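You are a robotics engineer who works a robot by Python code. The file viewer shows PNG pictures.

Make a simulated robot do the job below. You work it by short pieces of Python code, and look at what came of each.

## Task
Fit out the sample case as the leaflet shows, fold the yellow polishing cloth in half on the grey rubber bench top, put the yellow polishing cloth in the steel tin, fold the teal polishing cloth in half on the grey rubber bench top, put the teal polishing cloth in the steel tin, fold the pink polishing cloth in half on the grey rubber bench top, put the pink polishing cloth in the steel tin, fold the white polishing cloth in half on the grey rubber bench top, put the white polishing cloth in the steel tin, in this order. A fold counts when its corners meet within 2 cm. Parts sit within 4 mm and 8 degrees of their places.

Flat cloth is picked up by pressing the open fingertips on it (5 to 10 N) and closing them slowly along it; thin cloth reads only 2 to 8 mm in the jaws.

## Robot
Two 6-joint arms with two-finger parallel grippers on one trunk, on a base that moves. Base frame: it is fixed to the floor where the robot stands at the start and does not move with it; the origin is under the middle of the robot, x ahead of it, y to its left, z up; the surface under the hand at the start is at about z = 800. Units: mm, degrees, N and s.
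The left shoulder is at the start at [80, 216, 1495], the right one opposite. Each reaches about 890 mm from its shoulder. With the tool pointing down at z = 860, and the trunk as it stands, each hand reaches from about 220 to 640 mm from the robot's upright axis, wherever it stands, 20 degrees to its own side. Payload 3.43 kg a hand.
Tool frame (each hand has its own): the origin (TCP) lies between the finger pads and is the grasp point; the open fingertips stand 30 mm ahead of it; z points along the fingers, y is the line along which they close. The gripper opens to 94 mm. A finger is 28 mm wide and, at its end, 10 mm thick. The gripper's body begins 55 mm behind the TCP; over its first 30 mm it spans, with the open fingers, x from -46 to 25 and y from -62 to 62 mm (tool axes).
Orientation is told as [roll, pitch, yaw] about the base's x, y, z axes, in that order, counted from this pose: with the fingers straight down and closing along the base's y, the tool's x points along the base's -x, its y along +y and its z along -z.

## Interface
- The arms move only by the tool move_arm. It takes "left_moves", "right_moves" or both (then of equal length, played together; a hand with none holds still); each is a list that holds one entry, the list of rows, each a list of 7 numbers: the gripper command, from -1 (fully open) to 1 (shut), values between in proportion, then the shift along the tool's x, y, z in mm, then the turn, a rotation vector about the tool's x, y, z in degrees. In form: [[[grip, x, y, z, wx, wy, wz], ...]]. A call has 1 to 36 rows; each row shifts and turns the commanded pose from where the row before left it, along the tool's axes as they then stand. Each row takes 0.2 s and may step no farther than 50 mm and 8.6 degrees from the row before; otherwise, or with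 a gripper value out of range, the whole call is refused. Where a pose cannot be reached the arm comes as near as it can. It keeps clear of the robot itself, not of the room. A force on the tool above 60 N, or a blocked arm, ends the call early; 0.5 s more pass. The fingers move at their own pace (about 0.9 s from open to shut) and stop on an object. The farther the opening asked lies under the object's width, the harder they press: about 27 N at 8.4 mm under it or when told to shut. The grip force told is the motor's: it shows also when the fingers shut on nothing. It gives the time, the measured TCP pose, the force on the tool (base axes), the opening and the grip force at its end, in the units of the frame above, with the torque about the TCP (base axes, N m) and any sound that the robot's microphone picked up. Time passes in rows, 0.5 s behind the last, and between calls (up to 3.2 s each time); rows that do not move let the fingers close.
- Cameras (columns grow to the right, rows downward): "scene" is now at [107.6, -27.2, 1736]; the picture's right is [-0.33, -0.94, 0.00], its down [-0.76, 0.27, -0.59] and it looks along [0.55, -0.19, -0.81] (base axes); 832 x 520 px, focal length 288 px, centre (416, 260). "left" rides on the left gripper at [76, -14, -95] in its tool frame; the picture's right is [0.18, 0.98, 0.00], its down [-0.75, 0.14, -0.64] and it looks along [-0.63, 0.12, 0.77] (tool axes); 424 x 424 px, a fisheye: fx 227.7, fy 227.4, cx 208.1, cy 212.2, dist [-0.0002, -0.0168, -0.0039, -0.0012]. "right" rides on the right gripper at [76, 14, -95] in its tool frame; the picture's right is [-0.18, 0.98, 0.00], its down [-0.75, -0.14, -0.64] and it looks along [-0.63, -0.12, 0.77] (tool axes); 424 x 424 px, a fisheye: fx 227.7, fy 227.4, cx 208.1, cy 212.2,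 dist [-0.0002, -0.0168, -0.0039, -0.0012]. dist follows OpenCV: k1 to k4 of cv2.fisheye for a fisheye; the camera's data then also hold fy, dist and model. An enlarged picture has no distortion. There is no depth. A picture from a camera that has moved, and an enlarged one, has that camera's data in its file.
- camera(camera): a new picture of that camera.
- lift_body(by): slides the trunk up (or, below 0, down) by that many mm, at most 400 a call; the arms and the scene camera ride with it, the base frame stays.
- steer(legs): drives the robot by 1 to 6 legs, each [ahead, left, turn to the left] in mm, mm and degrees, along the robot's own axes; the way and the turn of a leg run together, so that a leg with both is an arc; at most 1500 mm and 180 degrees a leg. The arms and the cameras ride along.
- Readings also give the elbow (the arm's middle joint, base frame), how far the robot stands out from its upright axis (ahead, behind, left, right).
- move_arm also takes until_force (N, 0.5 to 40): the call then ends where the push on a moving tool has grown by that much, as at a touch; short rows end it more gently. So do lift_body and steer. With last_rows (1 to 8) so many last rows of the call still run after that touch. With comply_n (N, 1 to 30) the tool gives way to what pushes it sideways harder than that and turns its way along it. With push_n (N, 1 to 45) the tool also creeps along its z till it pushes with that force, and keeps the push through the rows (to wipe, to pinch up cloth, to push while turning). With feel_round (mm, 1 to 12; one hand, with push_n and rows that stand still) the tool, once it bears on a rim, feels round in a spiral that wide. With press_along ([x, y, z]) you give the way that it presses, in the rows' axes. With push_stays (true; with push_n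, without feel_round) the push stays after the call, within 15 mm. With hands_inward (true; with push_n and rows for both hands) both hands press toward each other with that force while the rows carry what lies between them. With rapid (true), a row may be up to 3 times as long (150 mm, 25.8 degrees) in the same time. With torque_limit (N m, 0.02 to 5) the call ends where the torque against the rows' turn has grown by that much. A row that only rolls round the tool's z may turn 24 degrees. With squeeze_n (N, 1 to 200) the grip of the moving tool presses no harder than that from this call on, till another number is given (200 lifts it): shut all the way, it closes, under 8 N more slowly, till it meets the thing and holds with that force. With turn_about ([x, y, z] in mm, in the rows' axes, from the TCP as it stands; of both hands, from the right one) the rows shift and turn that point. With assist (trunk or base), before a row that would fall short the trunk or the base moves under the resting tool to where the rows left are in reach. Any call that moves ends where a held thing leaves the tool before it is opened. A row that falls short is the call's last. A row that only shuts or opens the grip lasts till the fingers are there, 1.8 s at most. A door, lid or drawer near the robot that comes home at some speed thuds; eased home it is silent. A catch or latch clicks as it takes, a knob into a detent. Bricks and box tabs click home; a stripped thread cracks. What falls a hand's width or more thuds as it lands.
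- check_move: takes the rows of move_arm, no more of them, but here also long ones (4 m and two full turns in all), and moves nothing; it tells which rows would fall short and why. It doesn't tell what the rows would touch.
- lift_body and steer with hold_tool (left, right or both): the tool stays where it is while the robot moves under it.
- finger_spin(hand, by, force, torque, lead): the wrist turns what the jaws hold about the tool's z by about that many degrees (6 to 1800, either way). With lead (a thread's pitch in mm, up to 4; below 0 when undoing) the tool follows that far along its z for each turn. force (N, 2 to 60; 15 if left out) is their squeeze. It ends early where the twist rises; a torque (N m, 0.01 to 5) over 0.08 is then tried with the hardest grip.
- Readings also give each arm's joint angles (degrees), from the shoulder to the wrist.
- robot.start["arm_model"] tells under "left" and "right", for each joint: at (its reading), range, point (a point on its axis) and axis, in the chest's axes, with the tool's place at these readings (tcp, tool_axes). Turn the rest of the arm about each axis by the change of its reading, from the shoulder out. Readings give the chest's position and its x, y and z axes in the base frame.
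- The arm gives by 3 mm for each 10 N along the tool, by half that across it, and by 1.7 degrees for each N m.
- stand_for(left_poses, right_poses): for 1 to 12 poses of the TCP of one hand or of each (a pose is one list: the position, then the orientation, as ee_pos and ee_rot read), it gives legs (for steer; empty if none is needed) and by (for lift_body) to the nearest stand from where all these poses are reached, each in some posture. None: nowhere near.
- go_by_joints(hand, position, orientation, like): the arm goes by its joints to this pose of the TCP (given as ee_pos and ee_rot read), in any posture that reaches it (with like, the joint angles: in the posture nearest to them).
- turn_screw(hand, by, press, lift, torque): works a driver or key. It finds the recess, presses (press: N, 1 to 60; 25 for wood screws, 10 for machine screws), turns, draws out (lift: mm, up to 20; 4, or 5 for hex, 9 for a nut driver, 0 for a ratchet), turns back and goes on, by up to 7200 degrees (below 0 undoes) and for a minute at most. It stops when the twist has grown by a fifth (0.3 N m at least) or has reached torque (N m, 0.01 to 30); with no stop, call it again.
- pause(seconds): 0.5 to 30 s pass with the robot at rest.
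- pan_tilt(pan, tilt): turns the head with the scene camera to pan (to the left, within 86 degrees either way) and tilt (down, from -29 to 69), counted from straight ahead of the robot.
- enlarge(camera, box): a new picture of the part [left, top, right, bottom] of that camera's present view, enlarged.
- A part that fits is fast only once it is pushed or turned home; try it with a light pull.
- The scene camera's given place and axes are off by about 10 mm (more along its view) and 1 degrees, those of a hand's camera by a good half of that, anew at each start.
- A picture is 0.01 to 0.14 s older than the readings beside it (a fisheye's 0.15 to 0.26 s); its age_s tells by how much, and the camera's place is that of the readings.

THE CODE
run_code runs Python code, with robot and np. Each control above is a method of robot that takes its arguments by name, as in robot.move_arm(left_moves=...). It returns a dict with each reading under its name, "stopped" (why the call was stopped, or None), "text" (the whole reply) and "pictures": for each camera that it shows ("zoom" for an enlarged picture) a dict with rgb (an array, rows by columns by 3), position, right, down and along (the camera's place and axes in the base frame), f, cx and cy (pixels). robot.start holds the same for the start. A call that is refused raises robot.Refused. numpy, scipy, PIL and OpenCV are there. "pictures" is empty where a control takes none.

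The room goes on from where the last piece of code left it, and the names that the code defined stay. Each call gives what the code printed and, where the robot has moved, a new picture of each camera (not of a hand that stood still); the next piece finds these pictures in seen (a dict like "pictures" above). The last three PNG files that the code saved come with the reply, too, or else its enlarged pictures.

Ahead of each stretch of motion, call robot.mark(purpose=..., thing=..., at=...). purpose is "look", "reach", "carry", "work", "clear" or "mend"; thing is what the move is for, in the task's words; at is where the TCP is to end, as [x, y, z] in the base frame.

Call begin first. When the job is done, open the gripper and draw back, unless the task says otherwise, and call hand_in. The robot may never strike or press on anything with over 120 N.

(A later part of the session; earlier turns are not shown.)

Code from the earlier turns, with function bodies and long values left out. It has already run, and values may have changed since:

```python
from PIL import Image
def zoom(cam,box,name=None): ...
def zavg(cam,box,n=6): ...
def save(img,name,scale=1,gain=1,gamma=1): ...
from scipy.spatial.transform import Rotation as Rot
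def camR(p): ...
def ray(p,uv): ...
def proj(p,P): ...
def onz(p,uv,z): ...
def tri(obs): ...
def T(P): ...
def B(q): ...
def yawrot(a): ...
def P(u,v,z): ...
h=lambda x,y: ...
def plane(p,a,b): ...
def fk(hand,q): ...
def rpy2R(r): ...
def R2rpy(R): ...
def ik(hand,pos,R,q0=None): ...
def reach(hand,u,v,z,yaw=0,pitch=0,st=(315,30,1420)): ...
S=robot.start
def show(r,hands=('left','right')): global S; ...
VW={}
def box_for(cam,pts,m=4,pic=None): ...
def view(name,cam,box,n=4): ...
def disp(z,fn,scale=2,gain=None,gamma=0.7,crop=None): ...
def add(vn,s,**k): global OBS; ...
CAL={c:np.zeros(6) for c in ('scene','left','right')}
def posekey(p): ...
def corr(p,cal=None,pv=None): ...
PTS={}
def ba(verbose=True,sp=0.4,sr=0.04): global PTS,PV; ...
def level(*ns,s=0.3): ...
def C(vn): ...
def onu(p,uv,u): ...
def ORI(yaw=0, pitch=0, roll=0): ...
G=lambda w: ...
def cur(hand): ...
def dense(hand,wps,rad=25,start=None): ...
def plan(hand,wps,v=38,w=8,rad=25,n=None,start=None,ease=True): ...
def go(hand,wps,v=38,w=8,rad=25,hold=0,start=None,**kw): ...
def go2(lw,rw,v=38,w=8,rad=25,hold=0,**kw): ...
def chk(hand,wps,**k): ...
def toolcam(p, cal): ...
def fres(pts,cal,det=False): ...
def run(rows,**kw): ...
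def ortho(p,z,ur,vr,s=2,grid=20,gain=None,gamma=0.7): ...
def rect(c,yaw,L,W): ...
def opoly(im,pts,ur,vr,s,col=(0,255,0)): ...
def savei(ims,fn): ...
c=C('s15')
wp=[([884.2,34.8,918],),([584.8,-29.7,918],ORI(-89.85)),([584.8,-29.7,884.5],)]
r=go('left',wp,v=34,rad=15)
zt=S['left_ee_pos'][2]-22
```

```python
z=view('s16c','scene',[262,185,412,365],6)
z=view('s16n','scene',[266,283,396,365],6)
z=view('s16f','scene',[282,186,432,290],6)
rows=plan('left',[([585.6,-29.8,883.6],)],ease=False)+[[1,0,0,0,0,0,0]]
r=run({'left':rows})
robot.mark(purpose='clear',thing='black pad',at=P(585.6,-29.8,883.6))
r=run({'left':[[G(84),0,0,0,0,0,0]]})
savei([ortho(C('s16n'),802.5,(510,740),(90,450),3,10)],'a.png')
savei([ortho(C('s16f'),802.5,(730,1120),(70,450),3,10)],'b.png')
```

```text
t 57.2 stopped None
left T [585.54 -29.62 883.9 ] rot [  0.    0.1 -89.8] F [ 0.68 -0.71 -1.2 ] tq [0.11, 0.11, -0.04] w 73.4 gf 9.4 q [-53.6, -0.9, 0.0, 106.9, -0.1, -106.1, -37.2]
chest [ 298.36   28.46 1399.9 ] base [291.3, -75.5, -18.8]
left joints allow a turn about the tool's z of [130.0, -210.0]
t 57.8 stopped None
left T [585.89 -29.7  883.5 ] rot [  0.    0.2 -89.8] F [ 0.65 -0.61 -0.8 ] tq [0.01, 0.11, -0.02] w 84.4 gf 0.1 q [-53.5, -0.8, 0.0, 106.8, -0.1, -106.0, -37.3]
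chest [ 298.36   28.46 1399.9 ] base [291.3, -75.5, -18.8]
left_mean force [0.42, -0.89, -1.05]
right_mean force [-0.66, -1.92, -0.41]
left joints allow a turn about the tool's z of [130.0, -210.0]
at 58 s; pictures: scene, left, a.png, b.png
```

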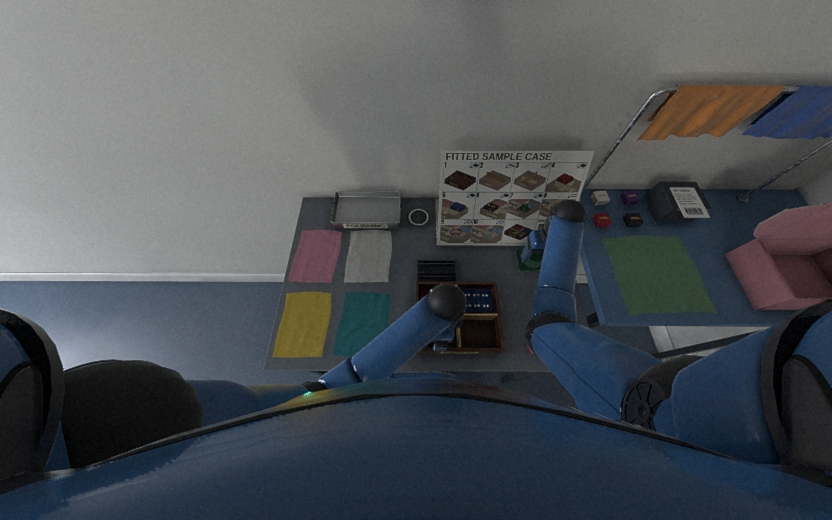

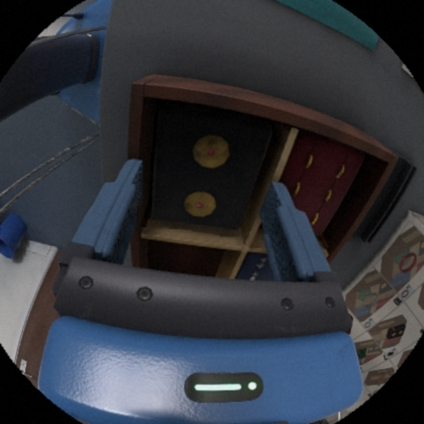

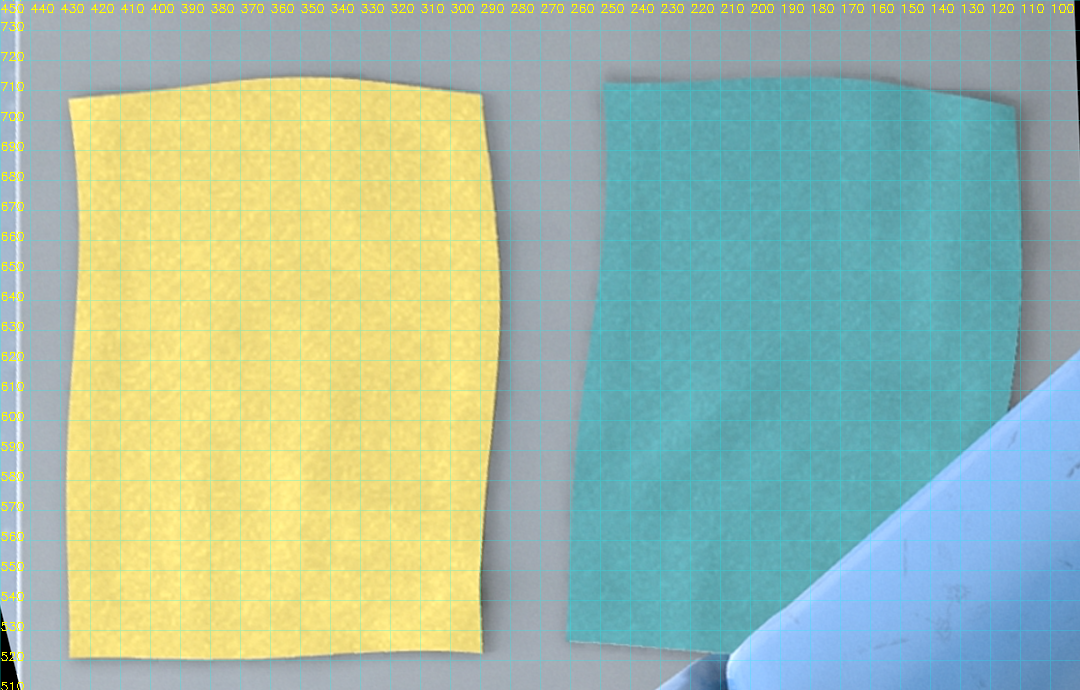

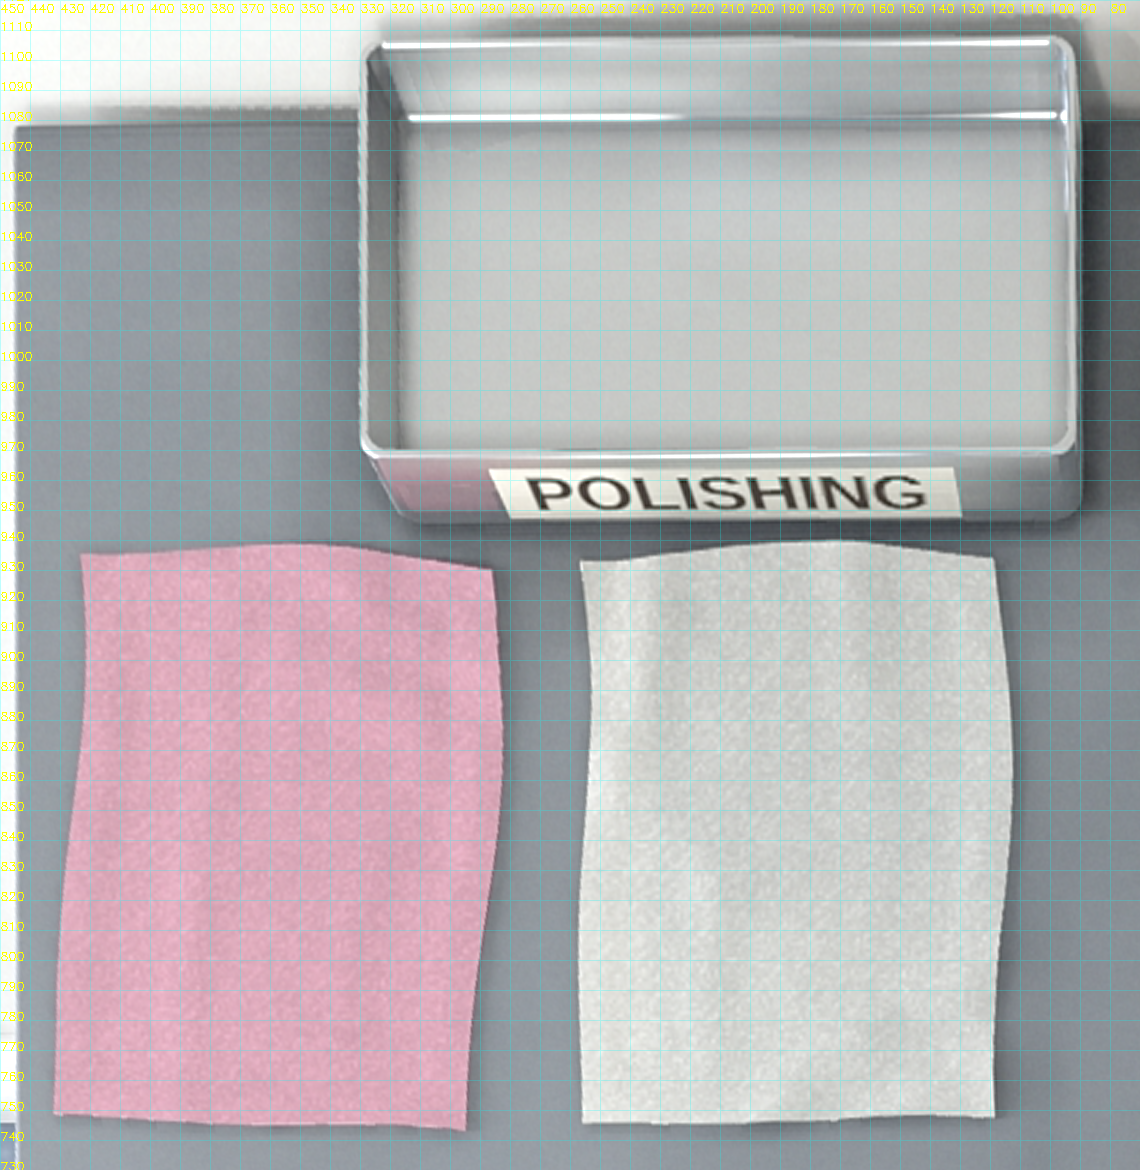

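```python
lw=[([585.9,-29.7,915],),([965,45,950],ORI(-42,-22),G(78))]
rw=[([824.4,-341,918],),([585.1,-142.5,918],ORI(0.35)),([585.1,-142.5,868],)]
chk('left',lw);chk('right',rw)
robot.mark(purpose='carry',thing='green post',at=P(585.1,-142.5,856))
r=go2(lw,rw,v=34,rad=15)
z=view('r17','right',[80,20,330,250],6)
z=view('s17','scene',[405,275,515,365],6)
zt=807+S['right_ee_pos'][2]-848.5
savei([ortho(C('r17'),zt,(530,645),(-205,-75),5,10),ortho(C('r17'),809.3,(530,645),(-205,-75),5,10),ortho(C('s17'),833.3,(530,645),(-95,35),5,10)],'a.png')
```

```text
every row is in reach
every row is in reach
t 61.1 stopped None
left T [964.43  45.71 951.8 ] rot [  0.1 -22.3 -42. ] F [ 0.14 -0.38  0.6 ] tq [0.11, -0.04, -0.13] w 78.4 gf 0.0 q [-16.5, 33.9, 0.0, 66.6, 9.8, -80.5, -26.4]
right T [ 585.18 -142.66  867.9 ] rot [ 0.3 -0.3  0.2] F [ 0.61 -1.38  0.2 ] tq [-0.05, -0.08, 0.16] w 55.2 gf 9.6 q [-10.8, -23.9, 0.0, 124.0, 0.2, -99.8, 11.6]
chest [ 298.39   28.37 1399.9 ] base [291.3, -75.6, -18.8]
left joints allow a turn about the tool's z of [140.0, -190.0]
right joints allow a turn about the tool's z of [160.0, -180.0]
at 61 s; pictures: scene, right, left, a.png
```

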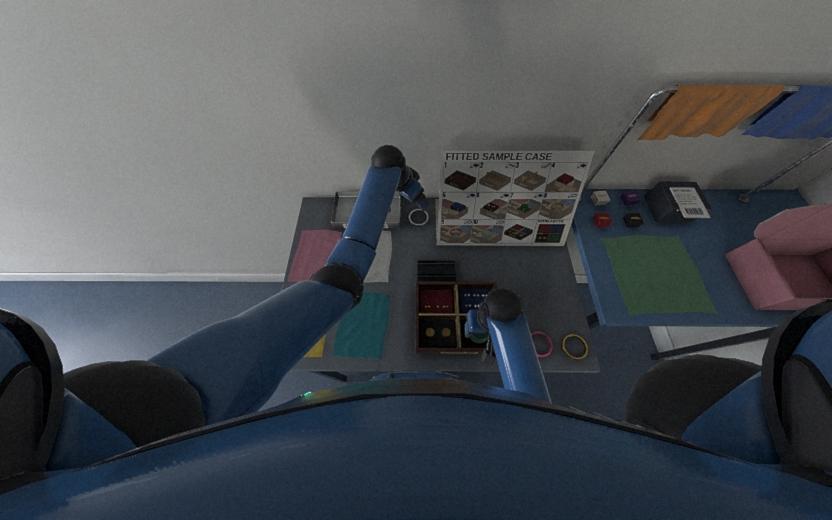

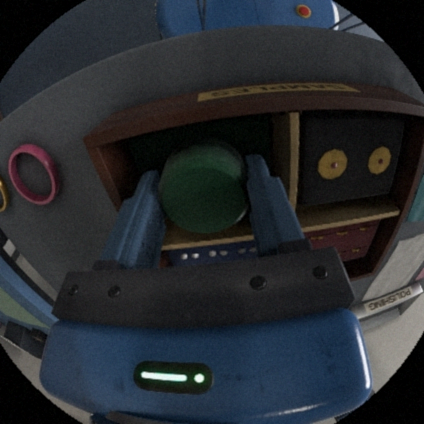

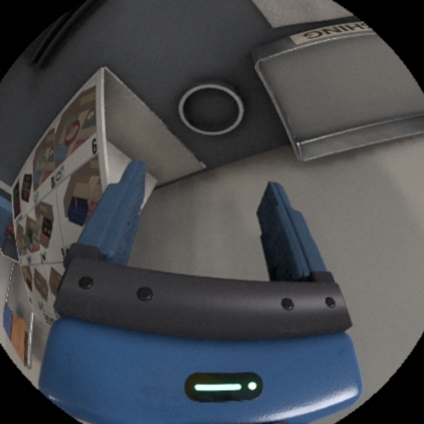

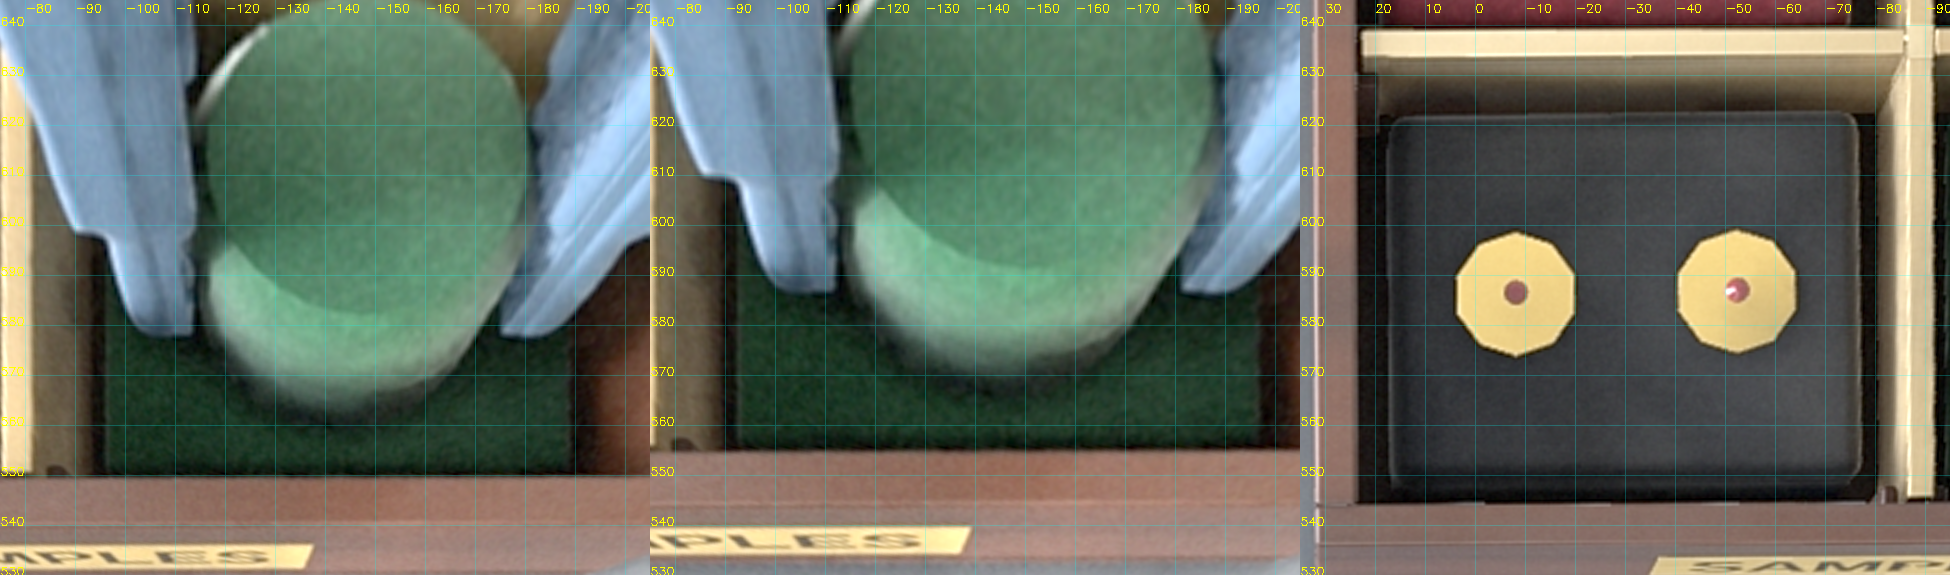

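```python
def circ(c,r,n=72): a=np.linspace(0,2*np.pi,n,endpoint=False); return np.stack([c[0]+r*np.cos(a),c[1]+r*np.sin(a)],1)
ur,vr=(540,635),(-190,-95)
a=ortho(C('r17'),862.9,ur,vr,7,10); opoly(a,circ((585.1,-142.5),23.7),ur,vr,7,(255,0,0))
b=ortho(C('r17'),826.4,ur,vr,7,10); opoly(b,circ((585.1,-142.5),27.7),ur,vr,7,(255,0,0))
savei([a,b],'a.png')
z=view('l17','left',[150,20,330,180],6)
ur,vr=(930,1100),(-50,120)
a=ortho(C('l17'),812,ur,vr,4,10); opoly(a,circ((987.3,25.2),33.7),ur,vr,4,(255,0,0))
savei([a,ortho(C('l17'),837,ur,vr,4,10)],'b.png')
```

```text
at 61 s; pictures: a.png, b.png
```

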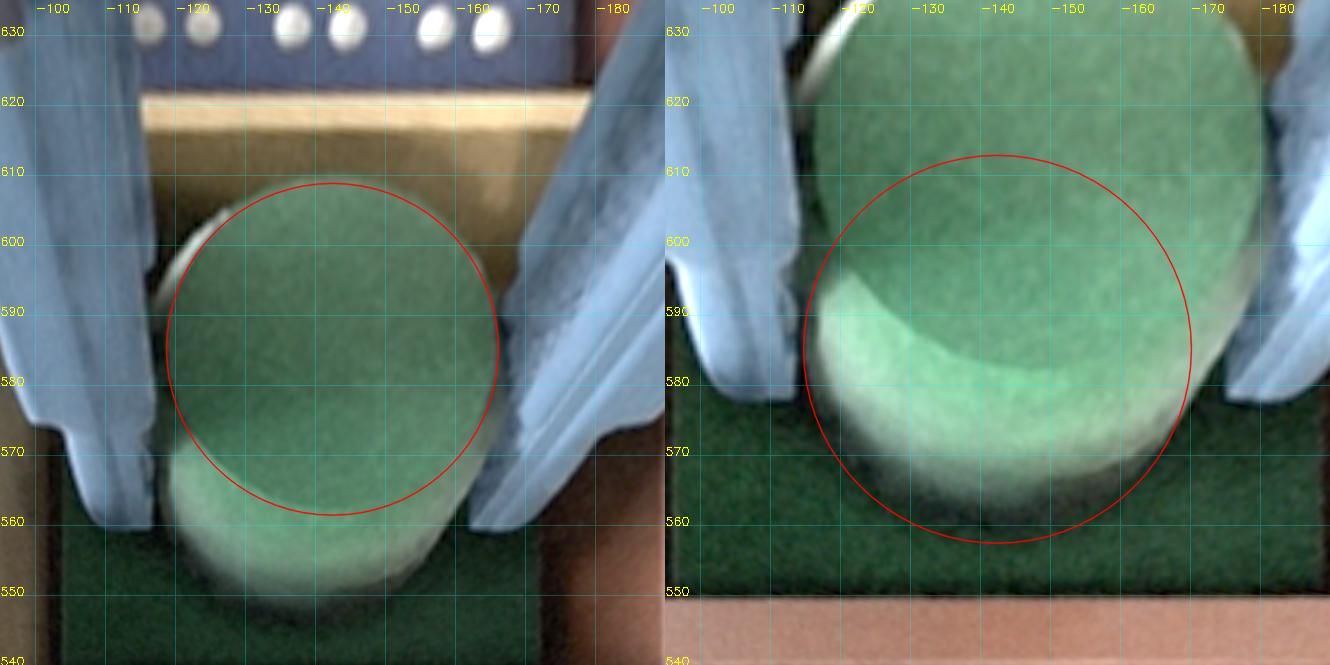

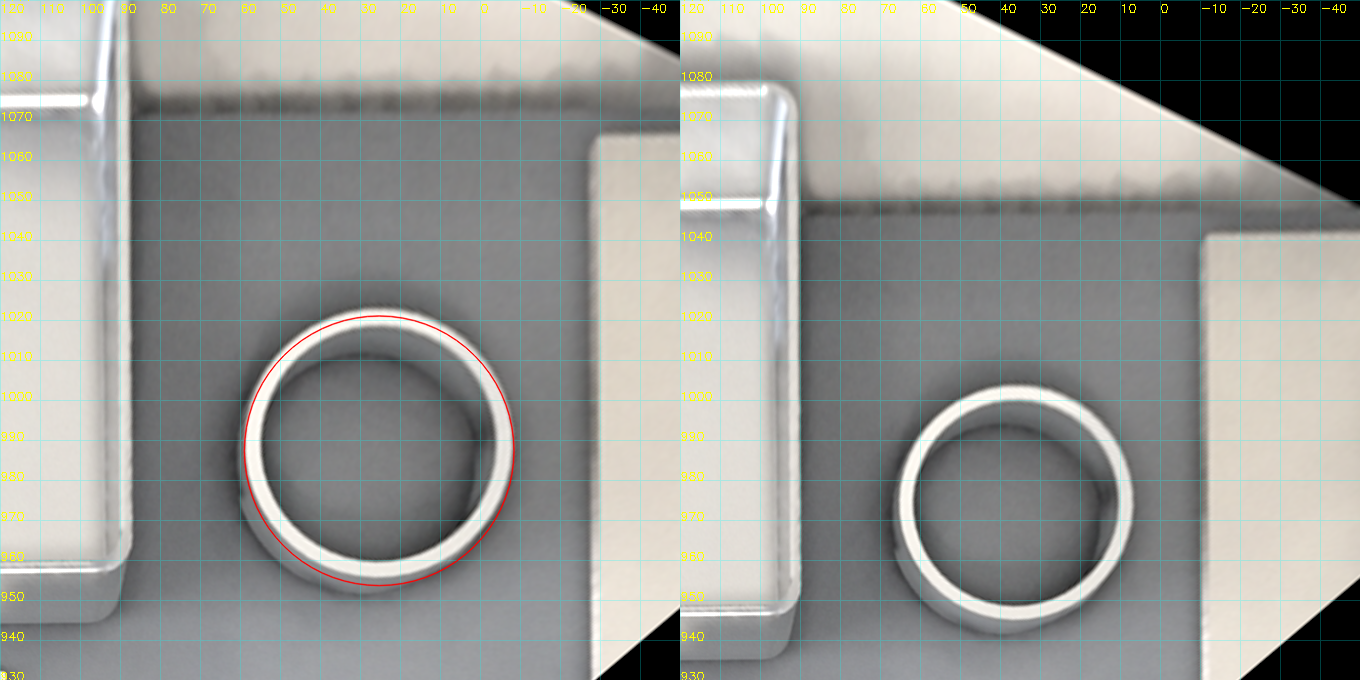

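```python
r=go('right',[([585.1,-142.5,853],ORI(0.35))],v=4,until_force=6)
robot.mark(purpose='clear',thing='green post',at=P(585.1,-142.5,900))
r=run({'right':[[G(65),0,0,0,0,0,0]]})
print('blue table corner',T(tri([(C('s2'),(1430/2,715/2)),(C('r1c'),(437/3,860/3))])[0]))
z=view('s18','scene',[520,322,600,368],6)
z=view('r18','right',[0,110,90,230],6)
ur,vr=(510,610),(-455,-265)
ims=[]
for v in ('s18','r1c','r7'):
    a=ortho(C(v),812,ur,vr,5,10); opoly(a,circ((555,-411.5),33.7),ur,vr,5,(255,0,0)); opoly(a,circ((561.3,-311.6),33.7),ur,vr,5,(255,0,0)); ims.append(a)
Image.fromarray(np.vstack(ims)).save('a.png')
```

```text
t 62.3 stopped None
right T [ 585.42 -142.15  855.9 ] rot [0.  0.  0.2] F [-0.54 -2.32  5.4 ] tq [0.0, -0.54, 0.1] w 55.2 gf 10.1 q [-11.1, -23.6, 0.0, 121.6, 0.0, -98.0, 11.9]
chest [ 297.85   28.38 1400.1 ] base [291.3, -75.6, -18.8]
right joints allow a turn about the tool's z of [160.0, -180.0]
t 63.5 stopped None
right T [ 585.58 -142.3   855.5 ] rot [0.1 0.  0.2] F [-1.5  -0.55  0.  ] tq [-0.25, -0.36, 0.14] w 65.2 gf 0.1 q [-10.9, -23.6, 0.0, 121.6, 0.1, -97.9, 11.7]
chest [ 298.32   28.56 1399.9 ] base [291.3, -75.5, -18.8]
left_mean force [0.98, -1.29, 0.19]
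right_mean force [-1.84, -0.16, 0.36]
right joints allow a turn about the tool's z of [160.0, -180.0]
blue table corner [ 607.82 -473.12  860.45]
at 64 s; pictures: scene, right, a.png
```

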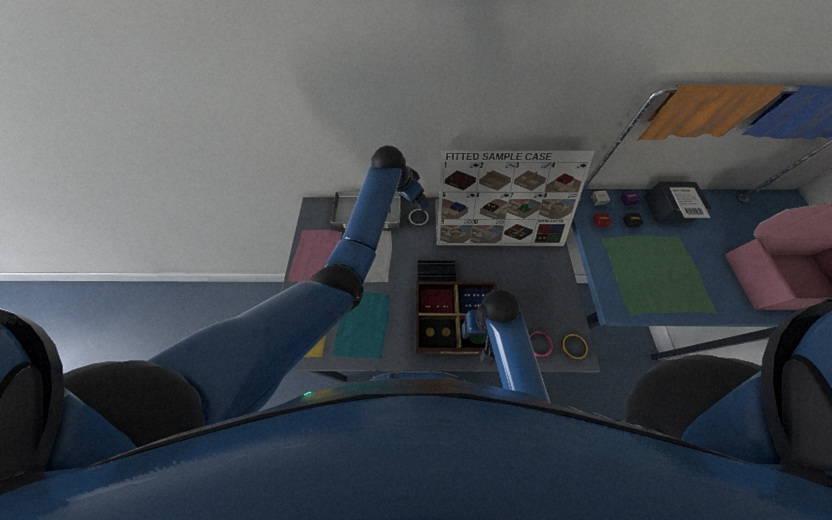

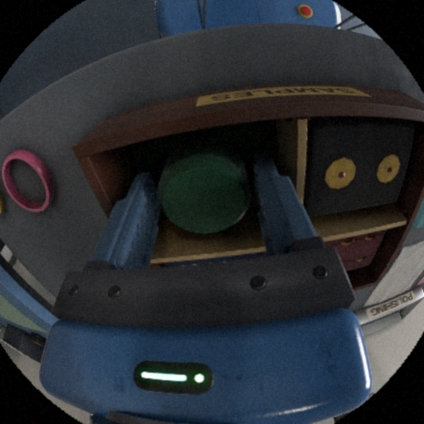

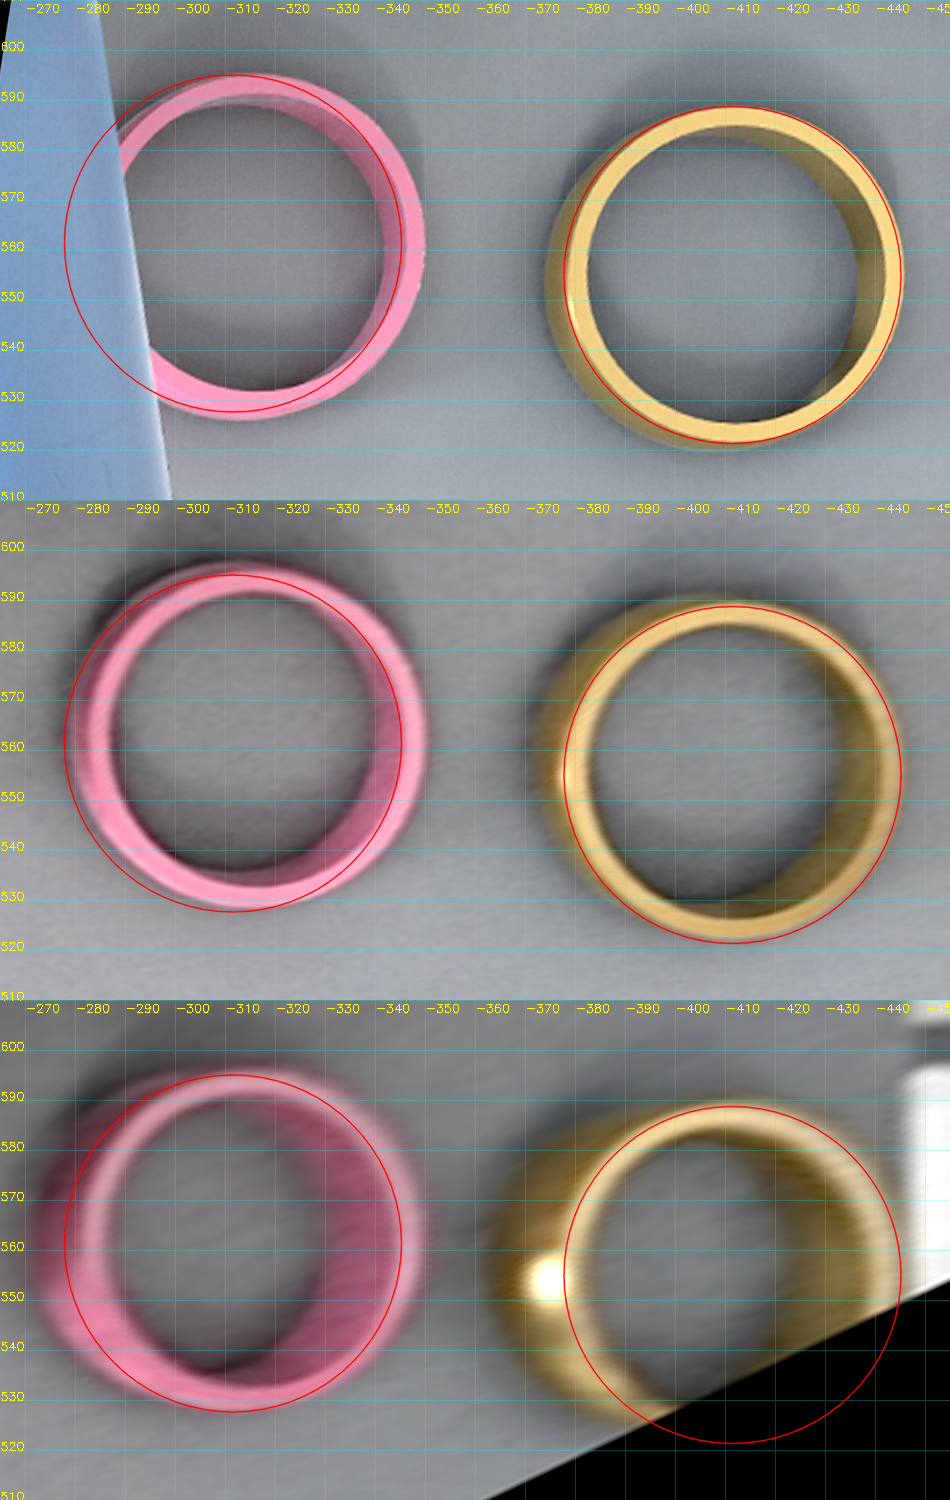

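```python
robot.mark(purpose='reach',thing='gold bangle',at=P(555.3,-411.6,834))
wp=[([585.5,-142.3,908],),([555.3,-411.6,895],ORI(0),G(80)),([555.3,-411.6,834],)]
chk('right',wp)
r=go('right',wp,v=38,rad=18)
r=run({'right':[[1,0,0,0,0,0,0]]},squeeze_n=10)
z=view('r19','right',[110,60,300,250],6)
z=view('s19','scene',[405,275,515,365],6)
ur,vr=(510,600),(-455,-365)
a=ortho(C('r19'),812,ur,vr,7,10); opoly(a,circ(T(S['right_ee_pos']),33.7),ur,vr,7,(255,0,0))
ur,vr=(540,630),(-200,-85)
b=ortho(C('s19'),850.8,ur,vr,7,10); opoly(b,circ((585.1,-142.5),23.7),ur,vr,7,(255,0,0))
savei([a,b],'a.png')
```

```text
right hand would fall short: row 5, 6, 7, 8, 9, 10, 11 (row 5: the arm would meet the robot's body; short by 6.0 mm and 0.0 degrees; another posture of the arm reaches the last pose; with assist the robot looks for a place from which the rows are in reach)
t 65.0 stopped None
right T [ 572.63 -261.95  900.7 ] rot [-0.2  0.3  0.2] F [ 0.72 -0.8   0.5 ] tq [-0.08, 0.19, 0.06] w 72.3 gf 0.1 q [22.4, -23.3, 0.0, 129.6, -0.3, -106.4, -21.8]
chest [ 298.58   28.44 1399.9 ] base [291.3, -75.5, -18.8]
right hand out of reach, approached as far as the arm can row 5 (row 5: the arm would meet the robot's body; short by 5.0 mm and 0.0 degrees)
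right joints allow a turn about the tool's z of [190.0, -150.0]
t 69.9 stopped None
right T [ 572.03 -262.06  900.5 ] rot [-0.3  0.1  0.2] F [-0.61 -2.14  0.4 ] tq [0.07, -0.12, -0.03] w 0.0 gf 20.8 q [22.4, -23.5, 0.0, 129.6, -0.4, -106.1, -21.8]
chest [ 298.23   28.52 1399.9 ] base [291.3, -75.5, -18.8]
left_mean force [0.44, -1.54, 0.11]
right_mean force [-1.04, -1.18, 0.31]
right joints allow a turn about the tool's z of [190.0, -150.0]
at 70 s; pictures: scene, right, a.png
```

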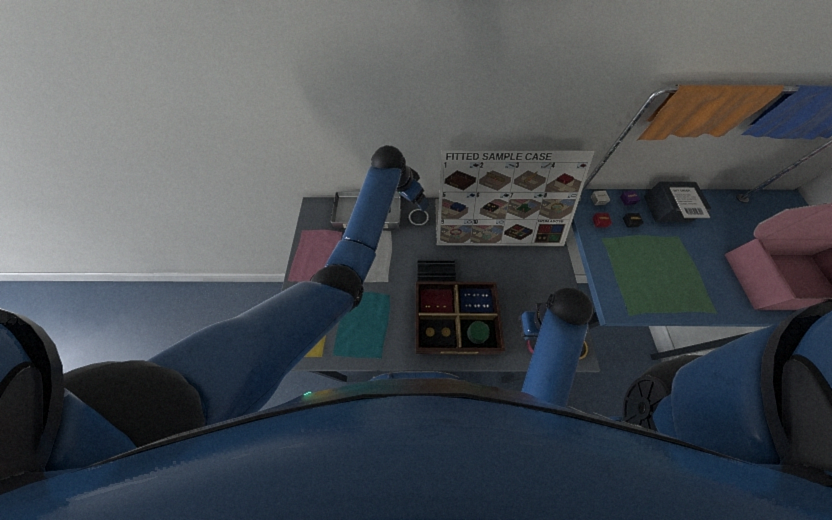

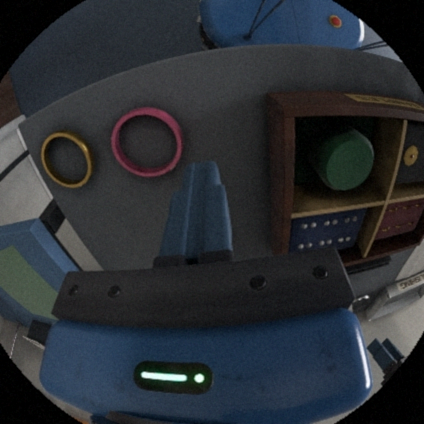

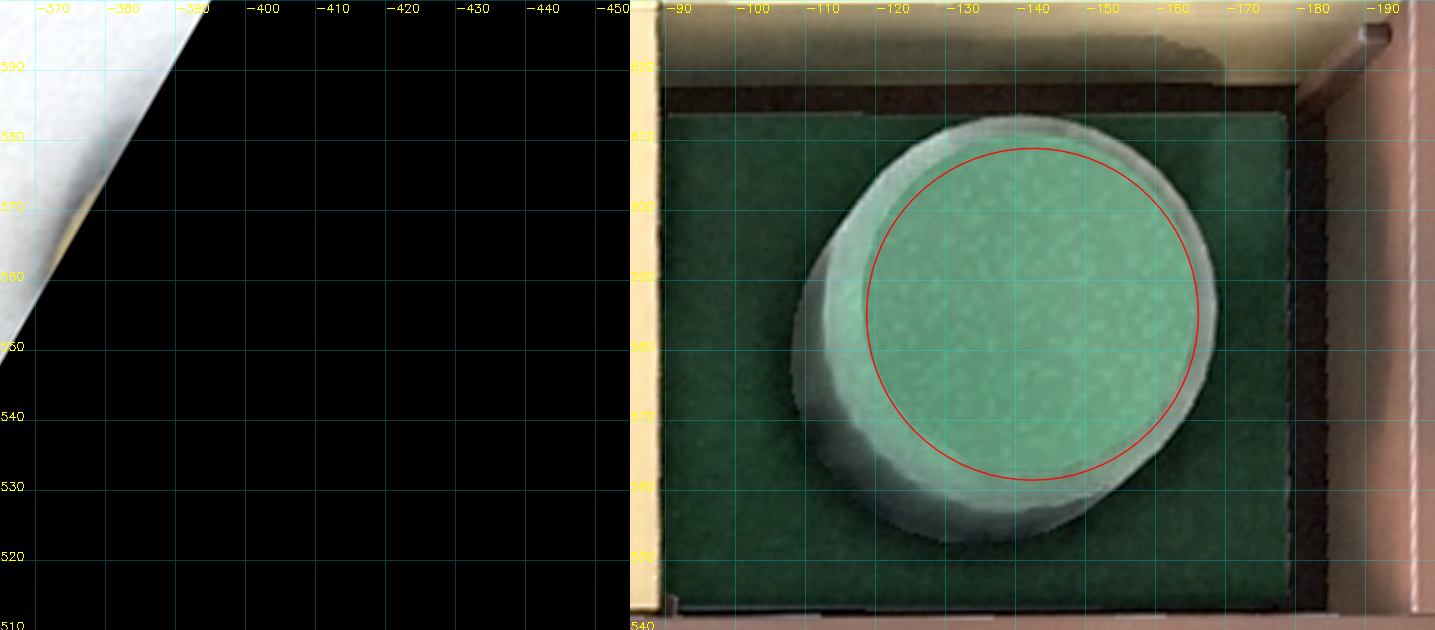

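```python
import re
def rowto(p0,R0,p1,R1,g=-1):
    return [g]+list(map(float,R0.T@(p1-p0)))+list(map(float,Rot.from_matrix(R0.T@R1).as_rotvec(degrees=True)))
def ck(hand,poses):
    p,R=cur(hand); rows=[]
    for q,Rq in poses:
        rows.append(rowto(p,R,B(q),Rq)); p,R=B(q),Rq
    return robot.check_move(**{hand+'_moves':[rows]})['text']
for z in (834,900):
  for v in (-250,-316,-360,-411):
    out=[]
    for u in (540,560,580,600,620,640):
        t=ck('right',[([660,-262,900],ORI(0)),([660,v,z],ORI(0)),([u,v,z],ORI(0))])
        out.append('ok' if 'every' in t else re.search(r'short by ([\d.]+)',t).group(1))
    print(z,v,out)
print(ck('right',[([640,-300,900],ORI(0)),([620,-411,900],ORI(0)),([555,-411,834],ORI(0,10))]))
print(ck('right',[([640,-300,900],ORI(0)),([620,-316,900],ORI(0)),([561,-316,834],ORI(0,15))]))
print(robot.stand_for(right_poses=[P(555,-411,834)+[0,0,-20],P(561,-316,834)+[0,0,-20],P(561,-316,900)+[0,0,-20],P(585,-142,900)+[0,0,-20]])['text'])
```

```text
834 -250 ['25.0', '5.0', 'ok', 'ok', 'ok', 'ok']
834 -316 ['54.0', '34.0', '14.0', 'ok', 'ok', 'ok']
834 -360 ['43.0', '22.0', 'ok', 'ok', 'ok', 'ok']
834 -411 ['ok', 'ok', 'ok', 'ok', 'ok', 'ok']
900 -250 ['24.0', '3.0', 'ok', 'ok', 'ok', 'ok']
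900 -316 ['49.0', '28.0', '9.0', 'ok', 'ok', 'ok']
900 -360 ['35.0', '14.0', 'ok', 'ok', 'ok', 'ok']
900 -411 ['ok', 'ok', 'ok', 'ok', 'ok', 'ok']
every row is in reach
every row is in reach
legs: [[0.0, 75.0, 0.0]]
by: 0.0
at 70 s; pictures: scene
```

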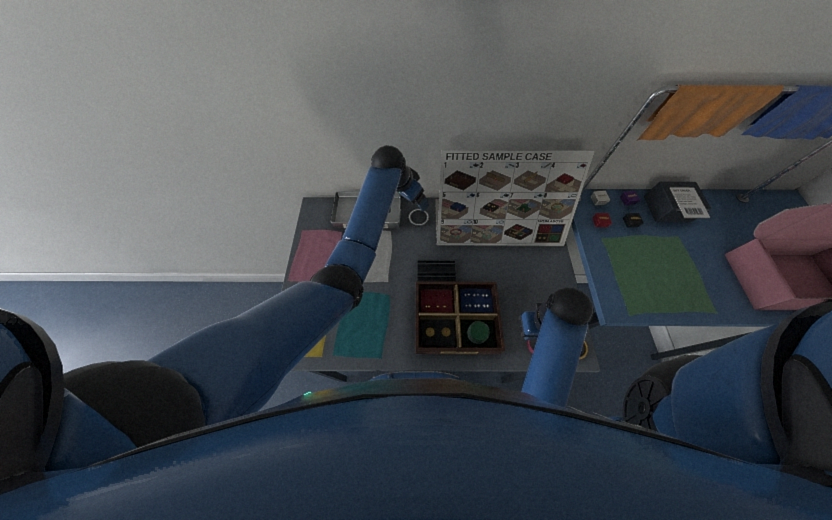

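```python
z=view('r20','right',[265,85,424,240],6)
ur,vr=(540,630),(-200,-85)
b=ortho(C('r20'),850.8,ur,vr,7,10); opoly(b,circ((585.5,-142.2),23.7),ur,vr,7,(255,0,0)); savei([b],'b.png')
_run=run
def run(rows,check=True,**kw):
    if check:
        t=robot.check_move(**{h+'_moves':[x] for h,x in rows.items()})['text']
        assert 'every row is in reach' in t,t
    r=_run(rows,**kw)
    assert 'out of reach' not in r['text'],'fell short'
    return r
robot.mark(purpose='reach',thing='gold bangle',at=P(555.3,-411.6,834))
wp=[([612,-310,900],None,G(35)),([592,-400,890],ORI(0),G(80)),([555.3,-411.6,872],),([555.3,-411.6,834],)]
r=go('right',wp,v=32,rad=22)
assert abs(r['right_ee_pos'][2]-834)<3
r=run({'right':[[1,0,0,0,0,0,0]]},squeeze_n=10)
z=view('r21','right',[110,60,300,250],6)
ur,vr=(510,600),(-455,-365)
a=ortho(C('r21'),812,ur,vr,7,10); opoly(a,circ(T(S['right_ee_pos']),33.7),ur,vr,7,(255,0,0)); savei([a],'a.png')
```

```text
t 72.1 stopped None
right T [ 555.39 -411.35  833.8 ] rot [0.2 0.1 0.2] F [ 0.44 -1.22  0.  ] tq [-0.13, 0.06, 0.06] w 79.8 gf 0.2 q [53.5, -11.3, 0.0, 108.3, 0.1, -97.1, -52.7]
chest [ 298.74   28.28 1399.9 ] base [291.3, -75.5, -18.8]
right joints allow a turn about the tool's z of [220.0, -120.0]
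t 73.8 stopped None
right T [ 555.86 -411.5   834.3 ] rot [0.2 0.2 0.3] F [ 1.5  -1.48 -0.4 ] tq [0.0, 0.15, 0.12] w 69.1 gf 8.0 q [53.3, -11.1, 0.0, 108.2, 0.0, -97.3, -52.6]
chest [ 298.26   28.43 1399.9 ] base [291.3, -75.5, -18.8]
left_mean force [0.49, -2.16, -0.5]
right_mean force [0.37, -1.28, -0.62]
right joints allow a turn about the tool's z of [220.0, -120.0]
at 74 s; pictures: scene, right, b.png, a.png
```

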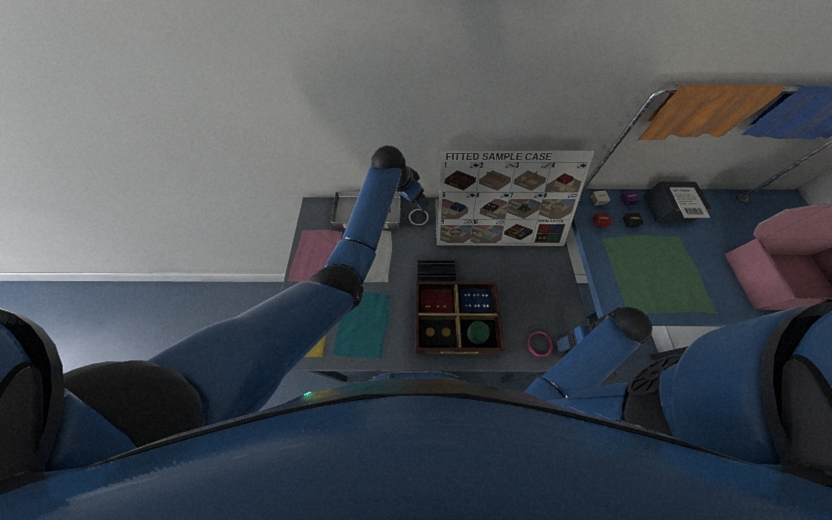

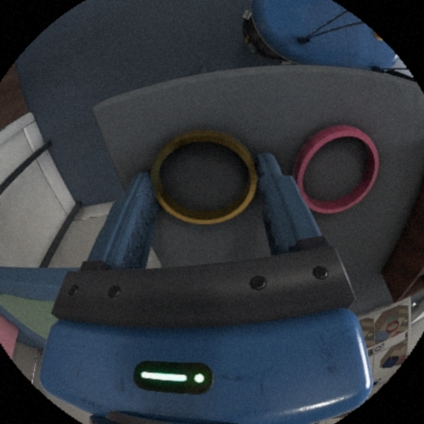

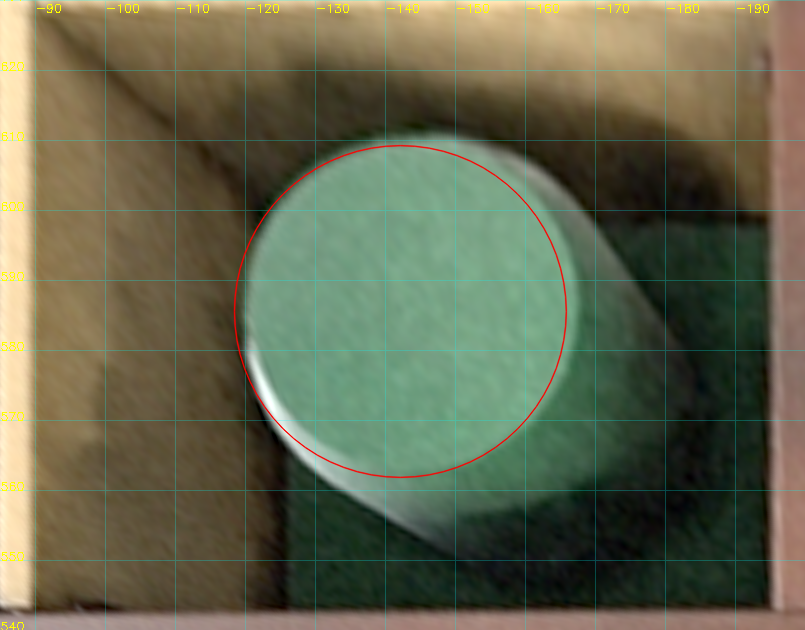

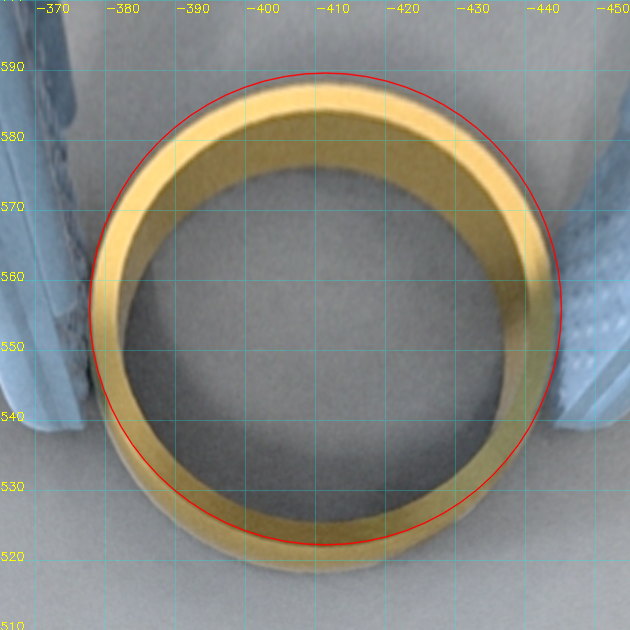

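```python
def fprof(vn,pts,s):
    p=VW[vn]; q=toolcam(p,CAL[p['cam']])
    for uv in pts:
        d=ray(q,np.array(uv)/s); X=q['position']+d*(13.7-q['position'][0])/d[0]
        print(uv,'out from inner face %.1f'%(abs(X[1])-p['w']/2),'from tip %.1f'%(30-X[2]))
fprof('r2f',[(561,277),(650,263),(700,320),(721,440),(779,441),(803,515),(815,620),(848,690),(540,490)],2)
fprof('r2',[(592,1035),(612,1110),(640,1225),(660,1235)],3)
fprof('r2',[(275,1080),(245,1170),(210,1265)],3)
```

```text
(561, 277) out from inner face 1.0 from tip -0.5
(650, 263) out from inner face 8.4 from tip -0.4
(700, 320) out from inner face 11.4 from tip 10.3
(721, 440) out from inner face 11.0 from tip 27.6
(779, 441) out from inner face 14.9 from tip 28.8
(803, 515) out from inner face 15.2 from tip 37.7
(815, 620) out from inner face 14.2 from tip 48.5
(848, 690) out from inner face 15.1 from tip 55.1
(540, 490) out from inner face -1.8 from tip 30.5
(592, 1035) out from inner face 15.0 from tip 29.6
(612, 1110) out from inner face 15.0 from tip 50.0
(640, 1225) out from inner face 14.8 from tip 72.3
(660, 1235) out from inner face 16.7 from tip 74.2
(275, 1080) out from inner face 14.9 from tip 29.1
(245, 1170) out from inner face 14.3 from tip 52.8
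(210, 1265) out from inner face 14.3 from tip 71.1
at 74 s; pictures: none, as the robot has not moved
```

```python
robot.mark(purpose='carry',thing='gold bangle',at=P(586.9,-142.5,847))
wp=[([555.8,-411.5,872],),([594,-398,898],ORI(0.15,0.1)),([614,-310,902],),([586.9,-142.5,903],),([586.9,-142.5,888],)]
r=go('right',wp,v=34,rad=22,hold=1)
z=view('r22','right',[110,60,300,250],6)
zt=S['right_ee_pos'][2]-22.3
ur,vr=(540,630),(-200,-85)
a=ortho(C('r22'),zt,ur,vr,7,10); opoly(a,circ((585.9,-142.3),33.4),ur,vr,7,(255,0,0))
b=ortho(C('r22'),850.8,ur,vr,7,10); opoly(b,circ((585.9,-142.3),23.7),ur,vr,7,(255,0,0)); savei([a,b],'a.png')
```

```text
t 76.6 stopped None
right T [ 587.08 -142.61  887.  ] rot [-0.3  0.2  0.1] F [ 0.22 -1.2   0.3 ] tq [0.06, -0.14, 0.2] w 69.0 gf 8.1 q [-11.1, -22.8, 0.0, 126.8, -0.2, -104.2, 12.0]
chest [ 298.49   28.4  1399.9 ] base [291.3, -75.5, -18.8]
right joints allow a turn about the tool's z of [160.0, -180.0]
at 77 s; pictures: scene, right, a.png
```

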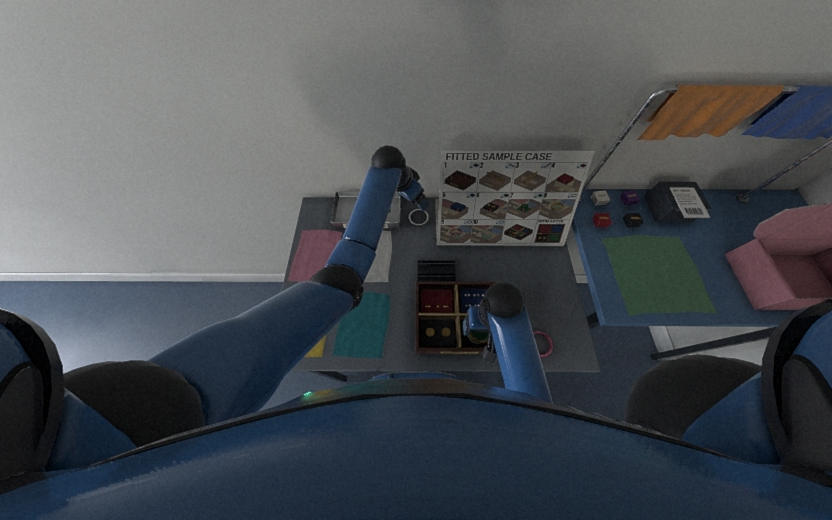

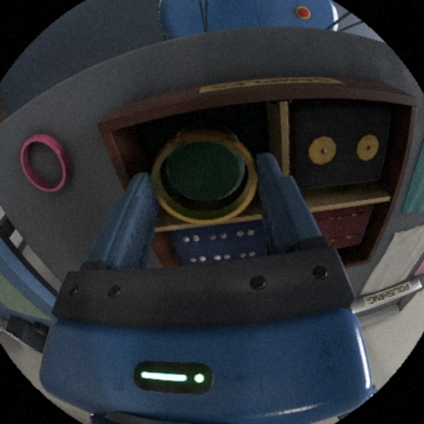

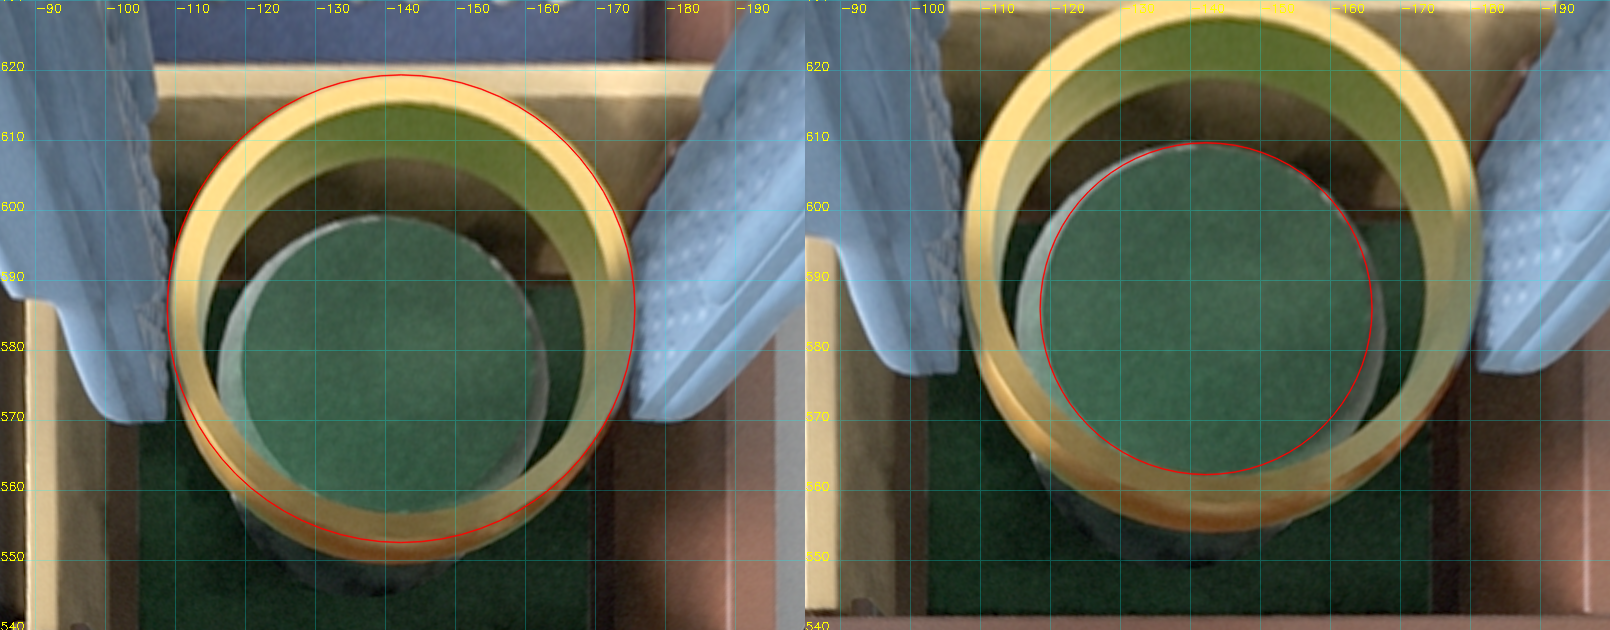

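```python
r=go('right',[([586.9,-142.5,844],ORI(0.15,0.1))],v=5,until_force=5)
print(r['right_ee_pos'][2])
if r['right_ee_pos'][2]<849:
    robot.mark(purpose='clear',thing='gold bangle',at=P(586.9,-142.5,895))
    r=run({'right':[[G(74),0,0,0,0,0,0]]})
z=view('r23','right',[110,60,300,250],6); disp(z,'a.png',2)
wp=[([586.9,-142.5,895],),([600,-250,893],ORI(0,8),G(80)),([575,-316,875],ORI(0,12)),([566.5,-315.7,836],ORI(0,12))]
chk('right',wp,v=32,rad=15)
for pz in (893,897):
  print(ck('right',[([586.9,-142.5,895],ORI(0)),([600,-250,893],ORI(0,8)),([575,-316,875],ORI(0,12)),([585,-300,pz],ORI(0,12)),([590,-142.5,pz],ORI(0,12)),([590,-142.5,858],ORI(0,12))]))
```

```text
t 79.2 stopped stopped in row 10 (right hand): the force on the tool changed by as much as was asked; the commanded pose now lies on the row's line, as far along as the tool got
right T [ 587.56 -142.75  847.3 ] rot [ 0.  -0.1  0.1] F [ 1.21 -1.58 -0.1 ] tq [0.07, 0.07, 0.25] w 69.0 gf 7.9 q [-10.8, -23.4, 0.0, 120.0, 0.0, -96.5, 11.7]
chest [ 298.55   28.53 1399.9 ] base [291.3, -75.5, -18.8]
right joints allow a turn about the tool's z of [160.0, -180.0]
stopped in row 10 (right hand) the force on the tool changed by as much as was asked; the commanded pose now lies on the row's line, as far along as the tool got
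847.3
t 80.1 stopped None
right T [ 587.12 -143.02  847.3 ] rot [ 0.1 -0.1  0.1] F [ 1.27 -1.45 -0.6 ] tq [0.03, 0.17, 0.01] w 74.0 gf 0.1 q [-10.8, -23.5, 0.0, 120.1, 0.0, -96.5, 11.7]
chest [ 298.37   28.15 1399.9 ] base [291.3, -75.5, -18.8]
left_mean force [0.23, -0.95, 0.12]
right_mean force [0.59, -1.46, -0.36]
right joints allow a turn about the tool's z of [160.0, -180.0]
every row is in reach
right hand would fall short: row 4, 5 (row 4: joint 5 at its end (1 is at the shoulder); short by 14.0 mm and 0.0 degrees; another posture of the arm reaches the last pose; with assist the robot looks for a place from which the rows are in reach)
right hand would fall short: row 4, 5 (row 4: joint 5 at its end (1 is at the shoulder); short by 18.0 mm and 0.0 degrees; another posture of the arm reaches the last pose; with assist the robot looks for a place from which the rows are in reach)
at 80 s; pictures: scene, right, a.png
```

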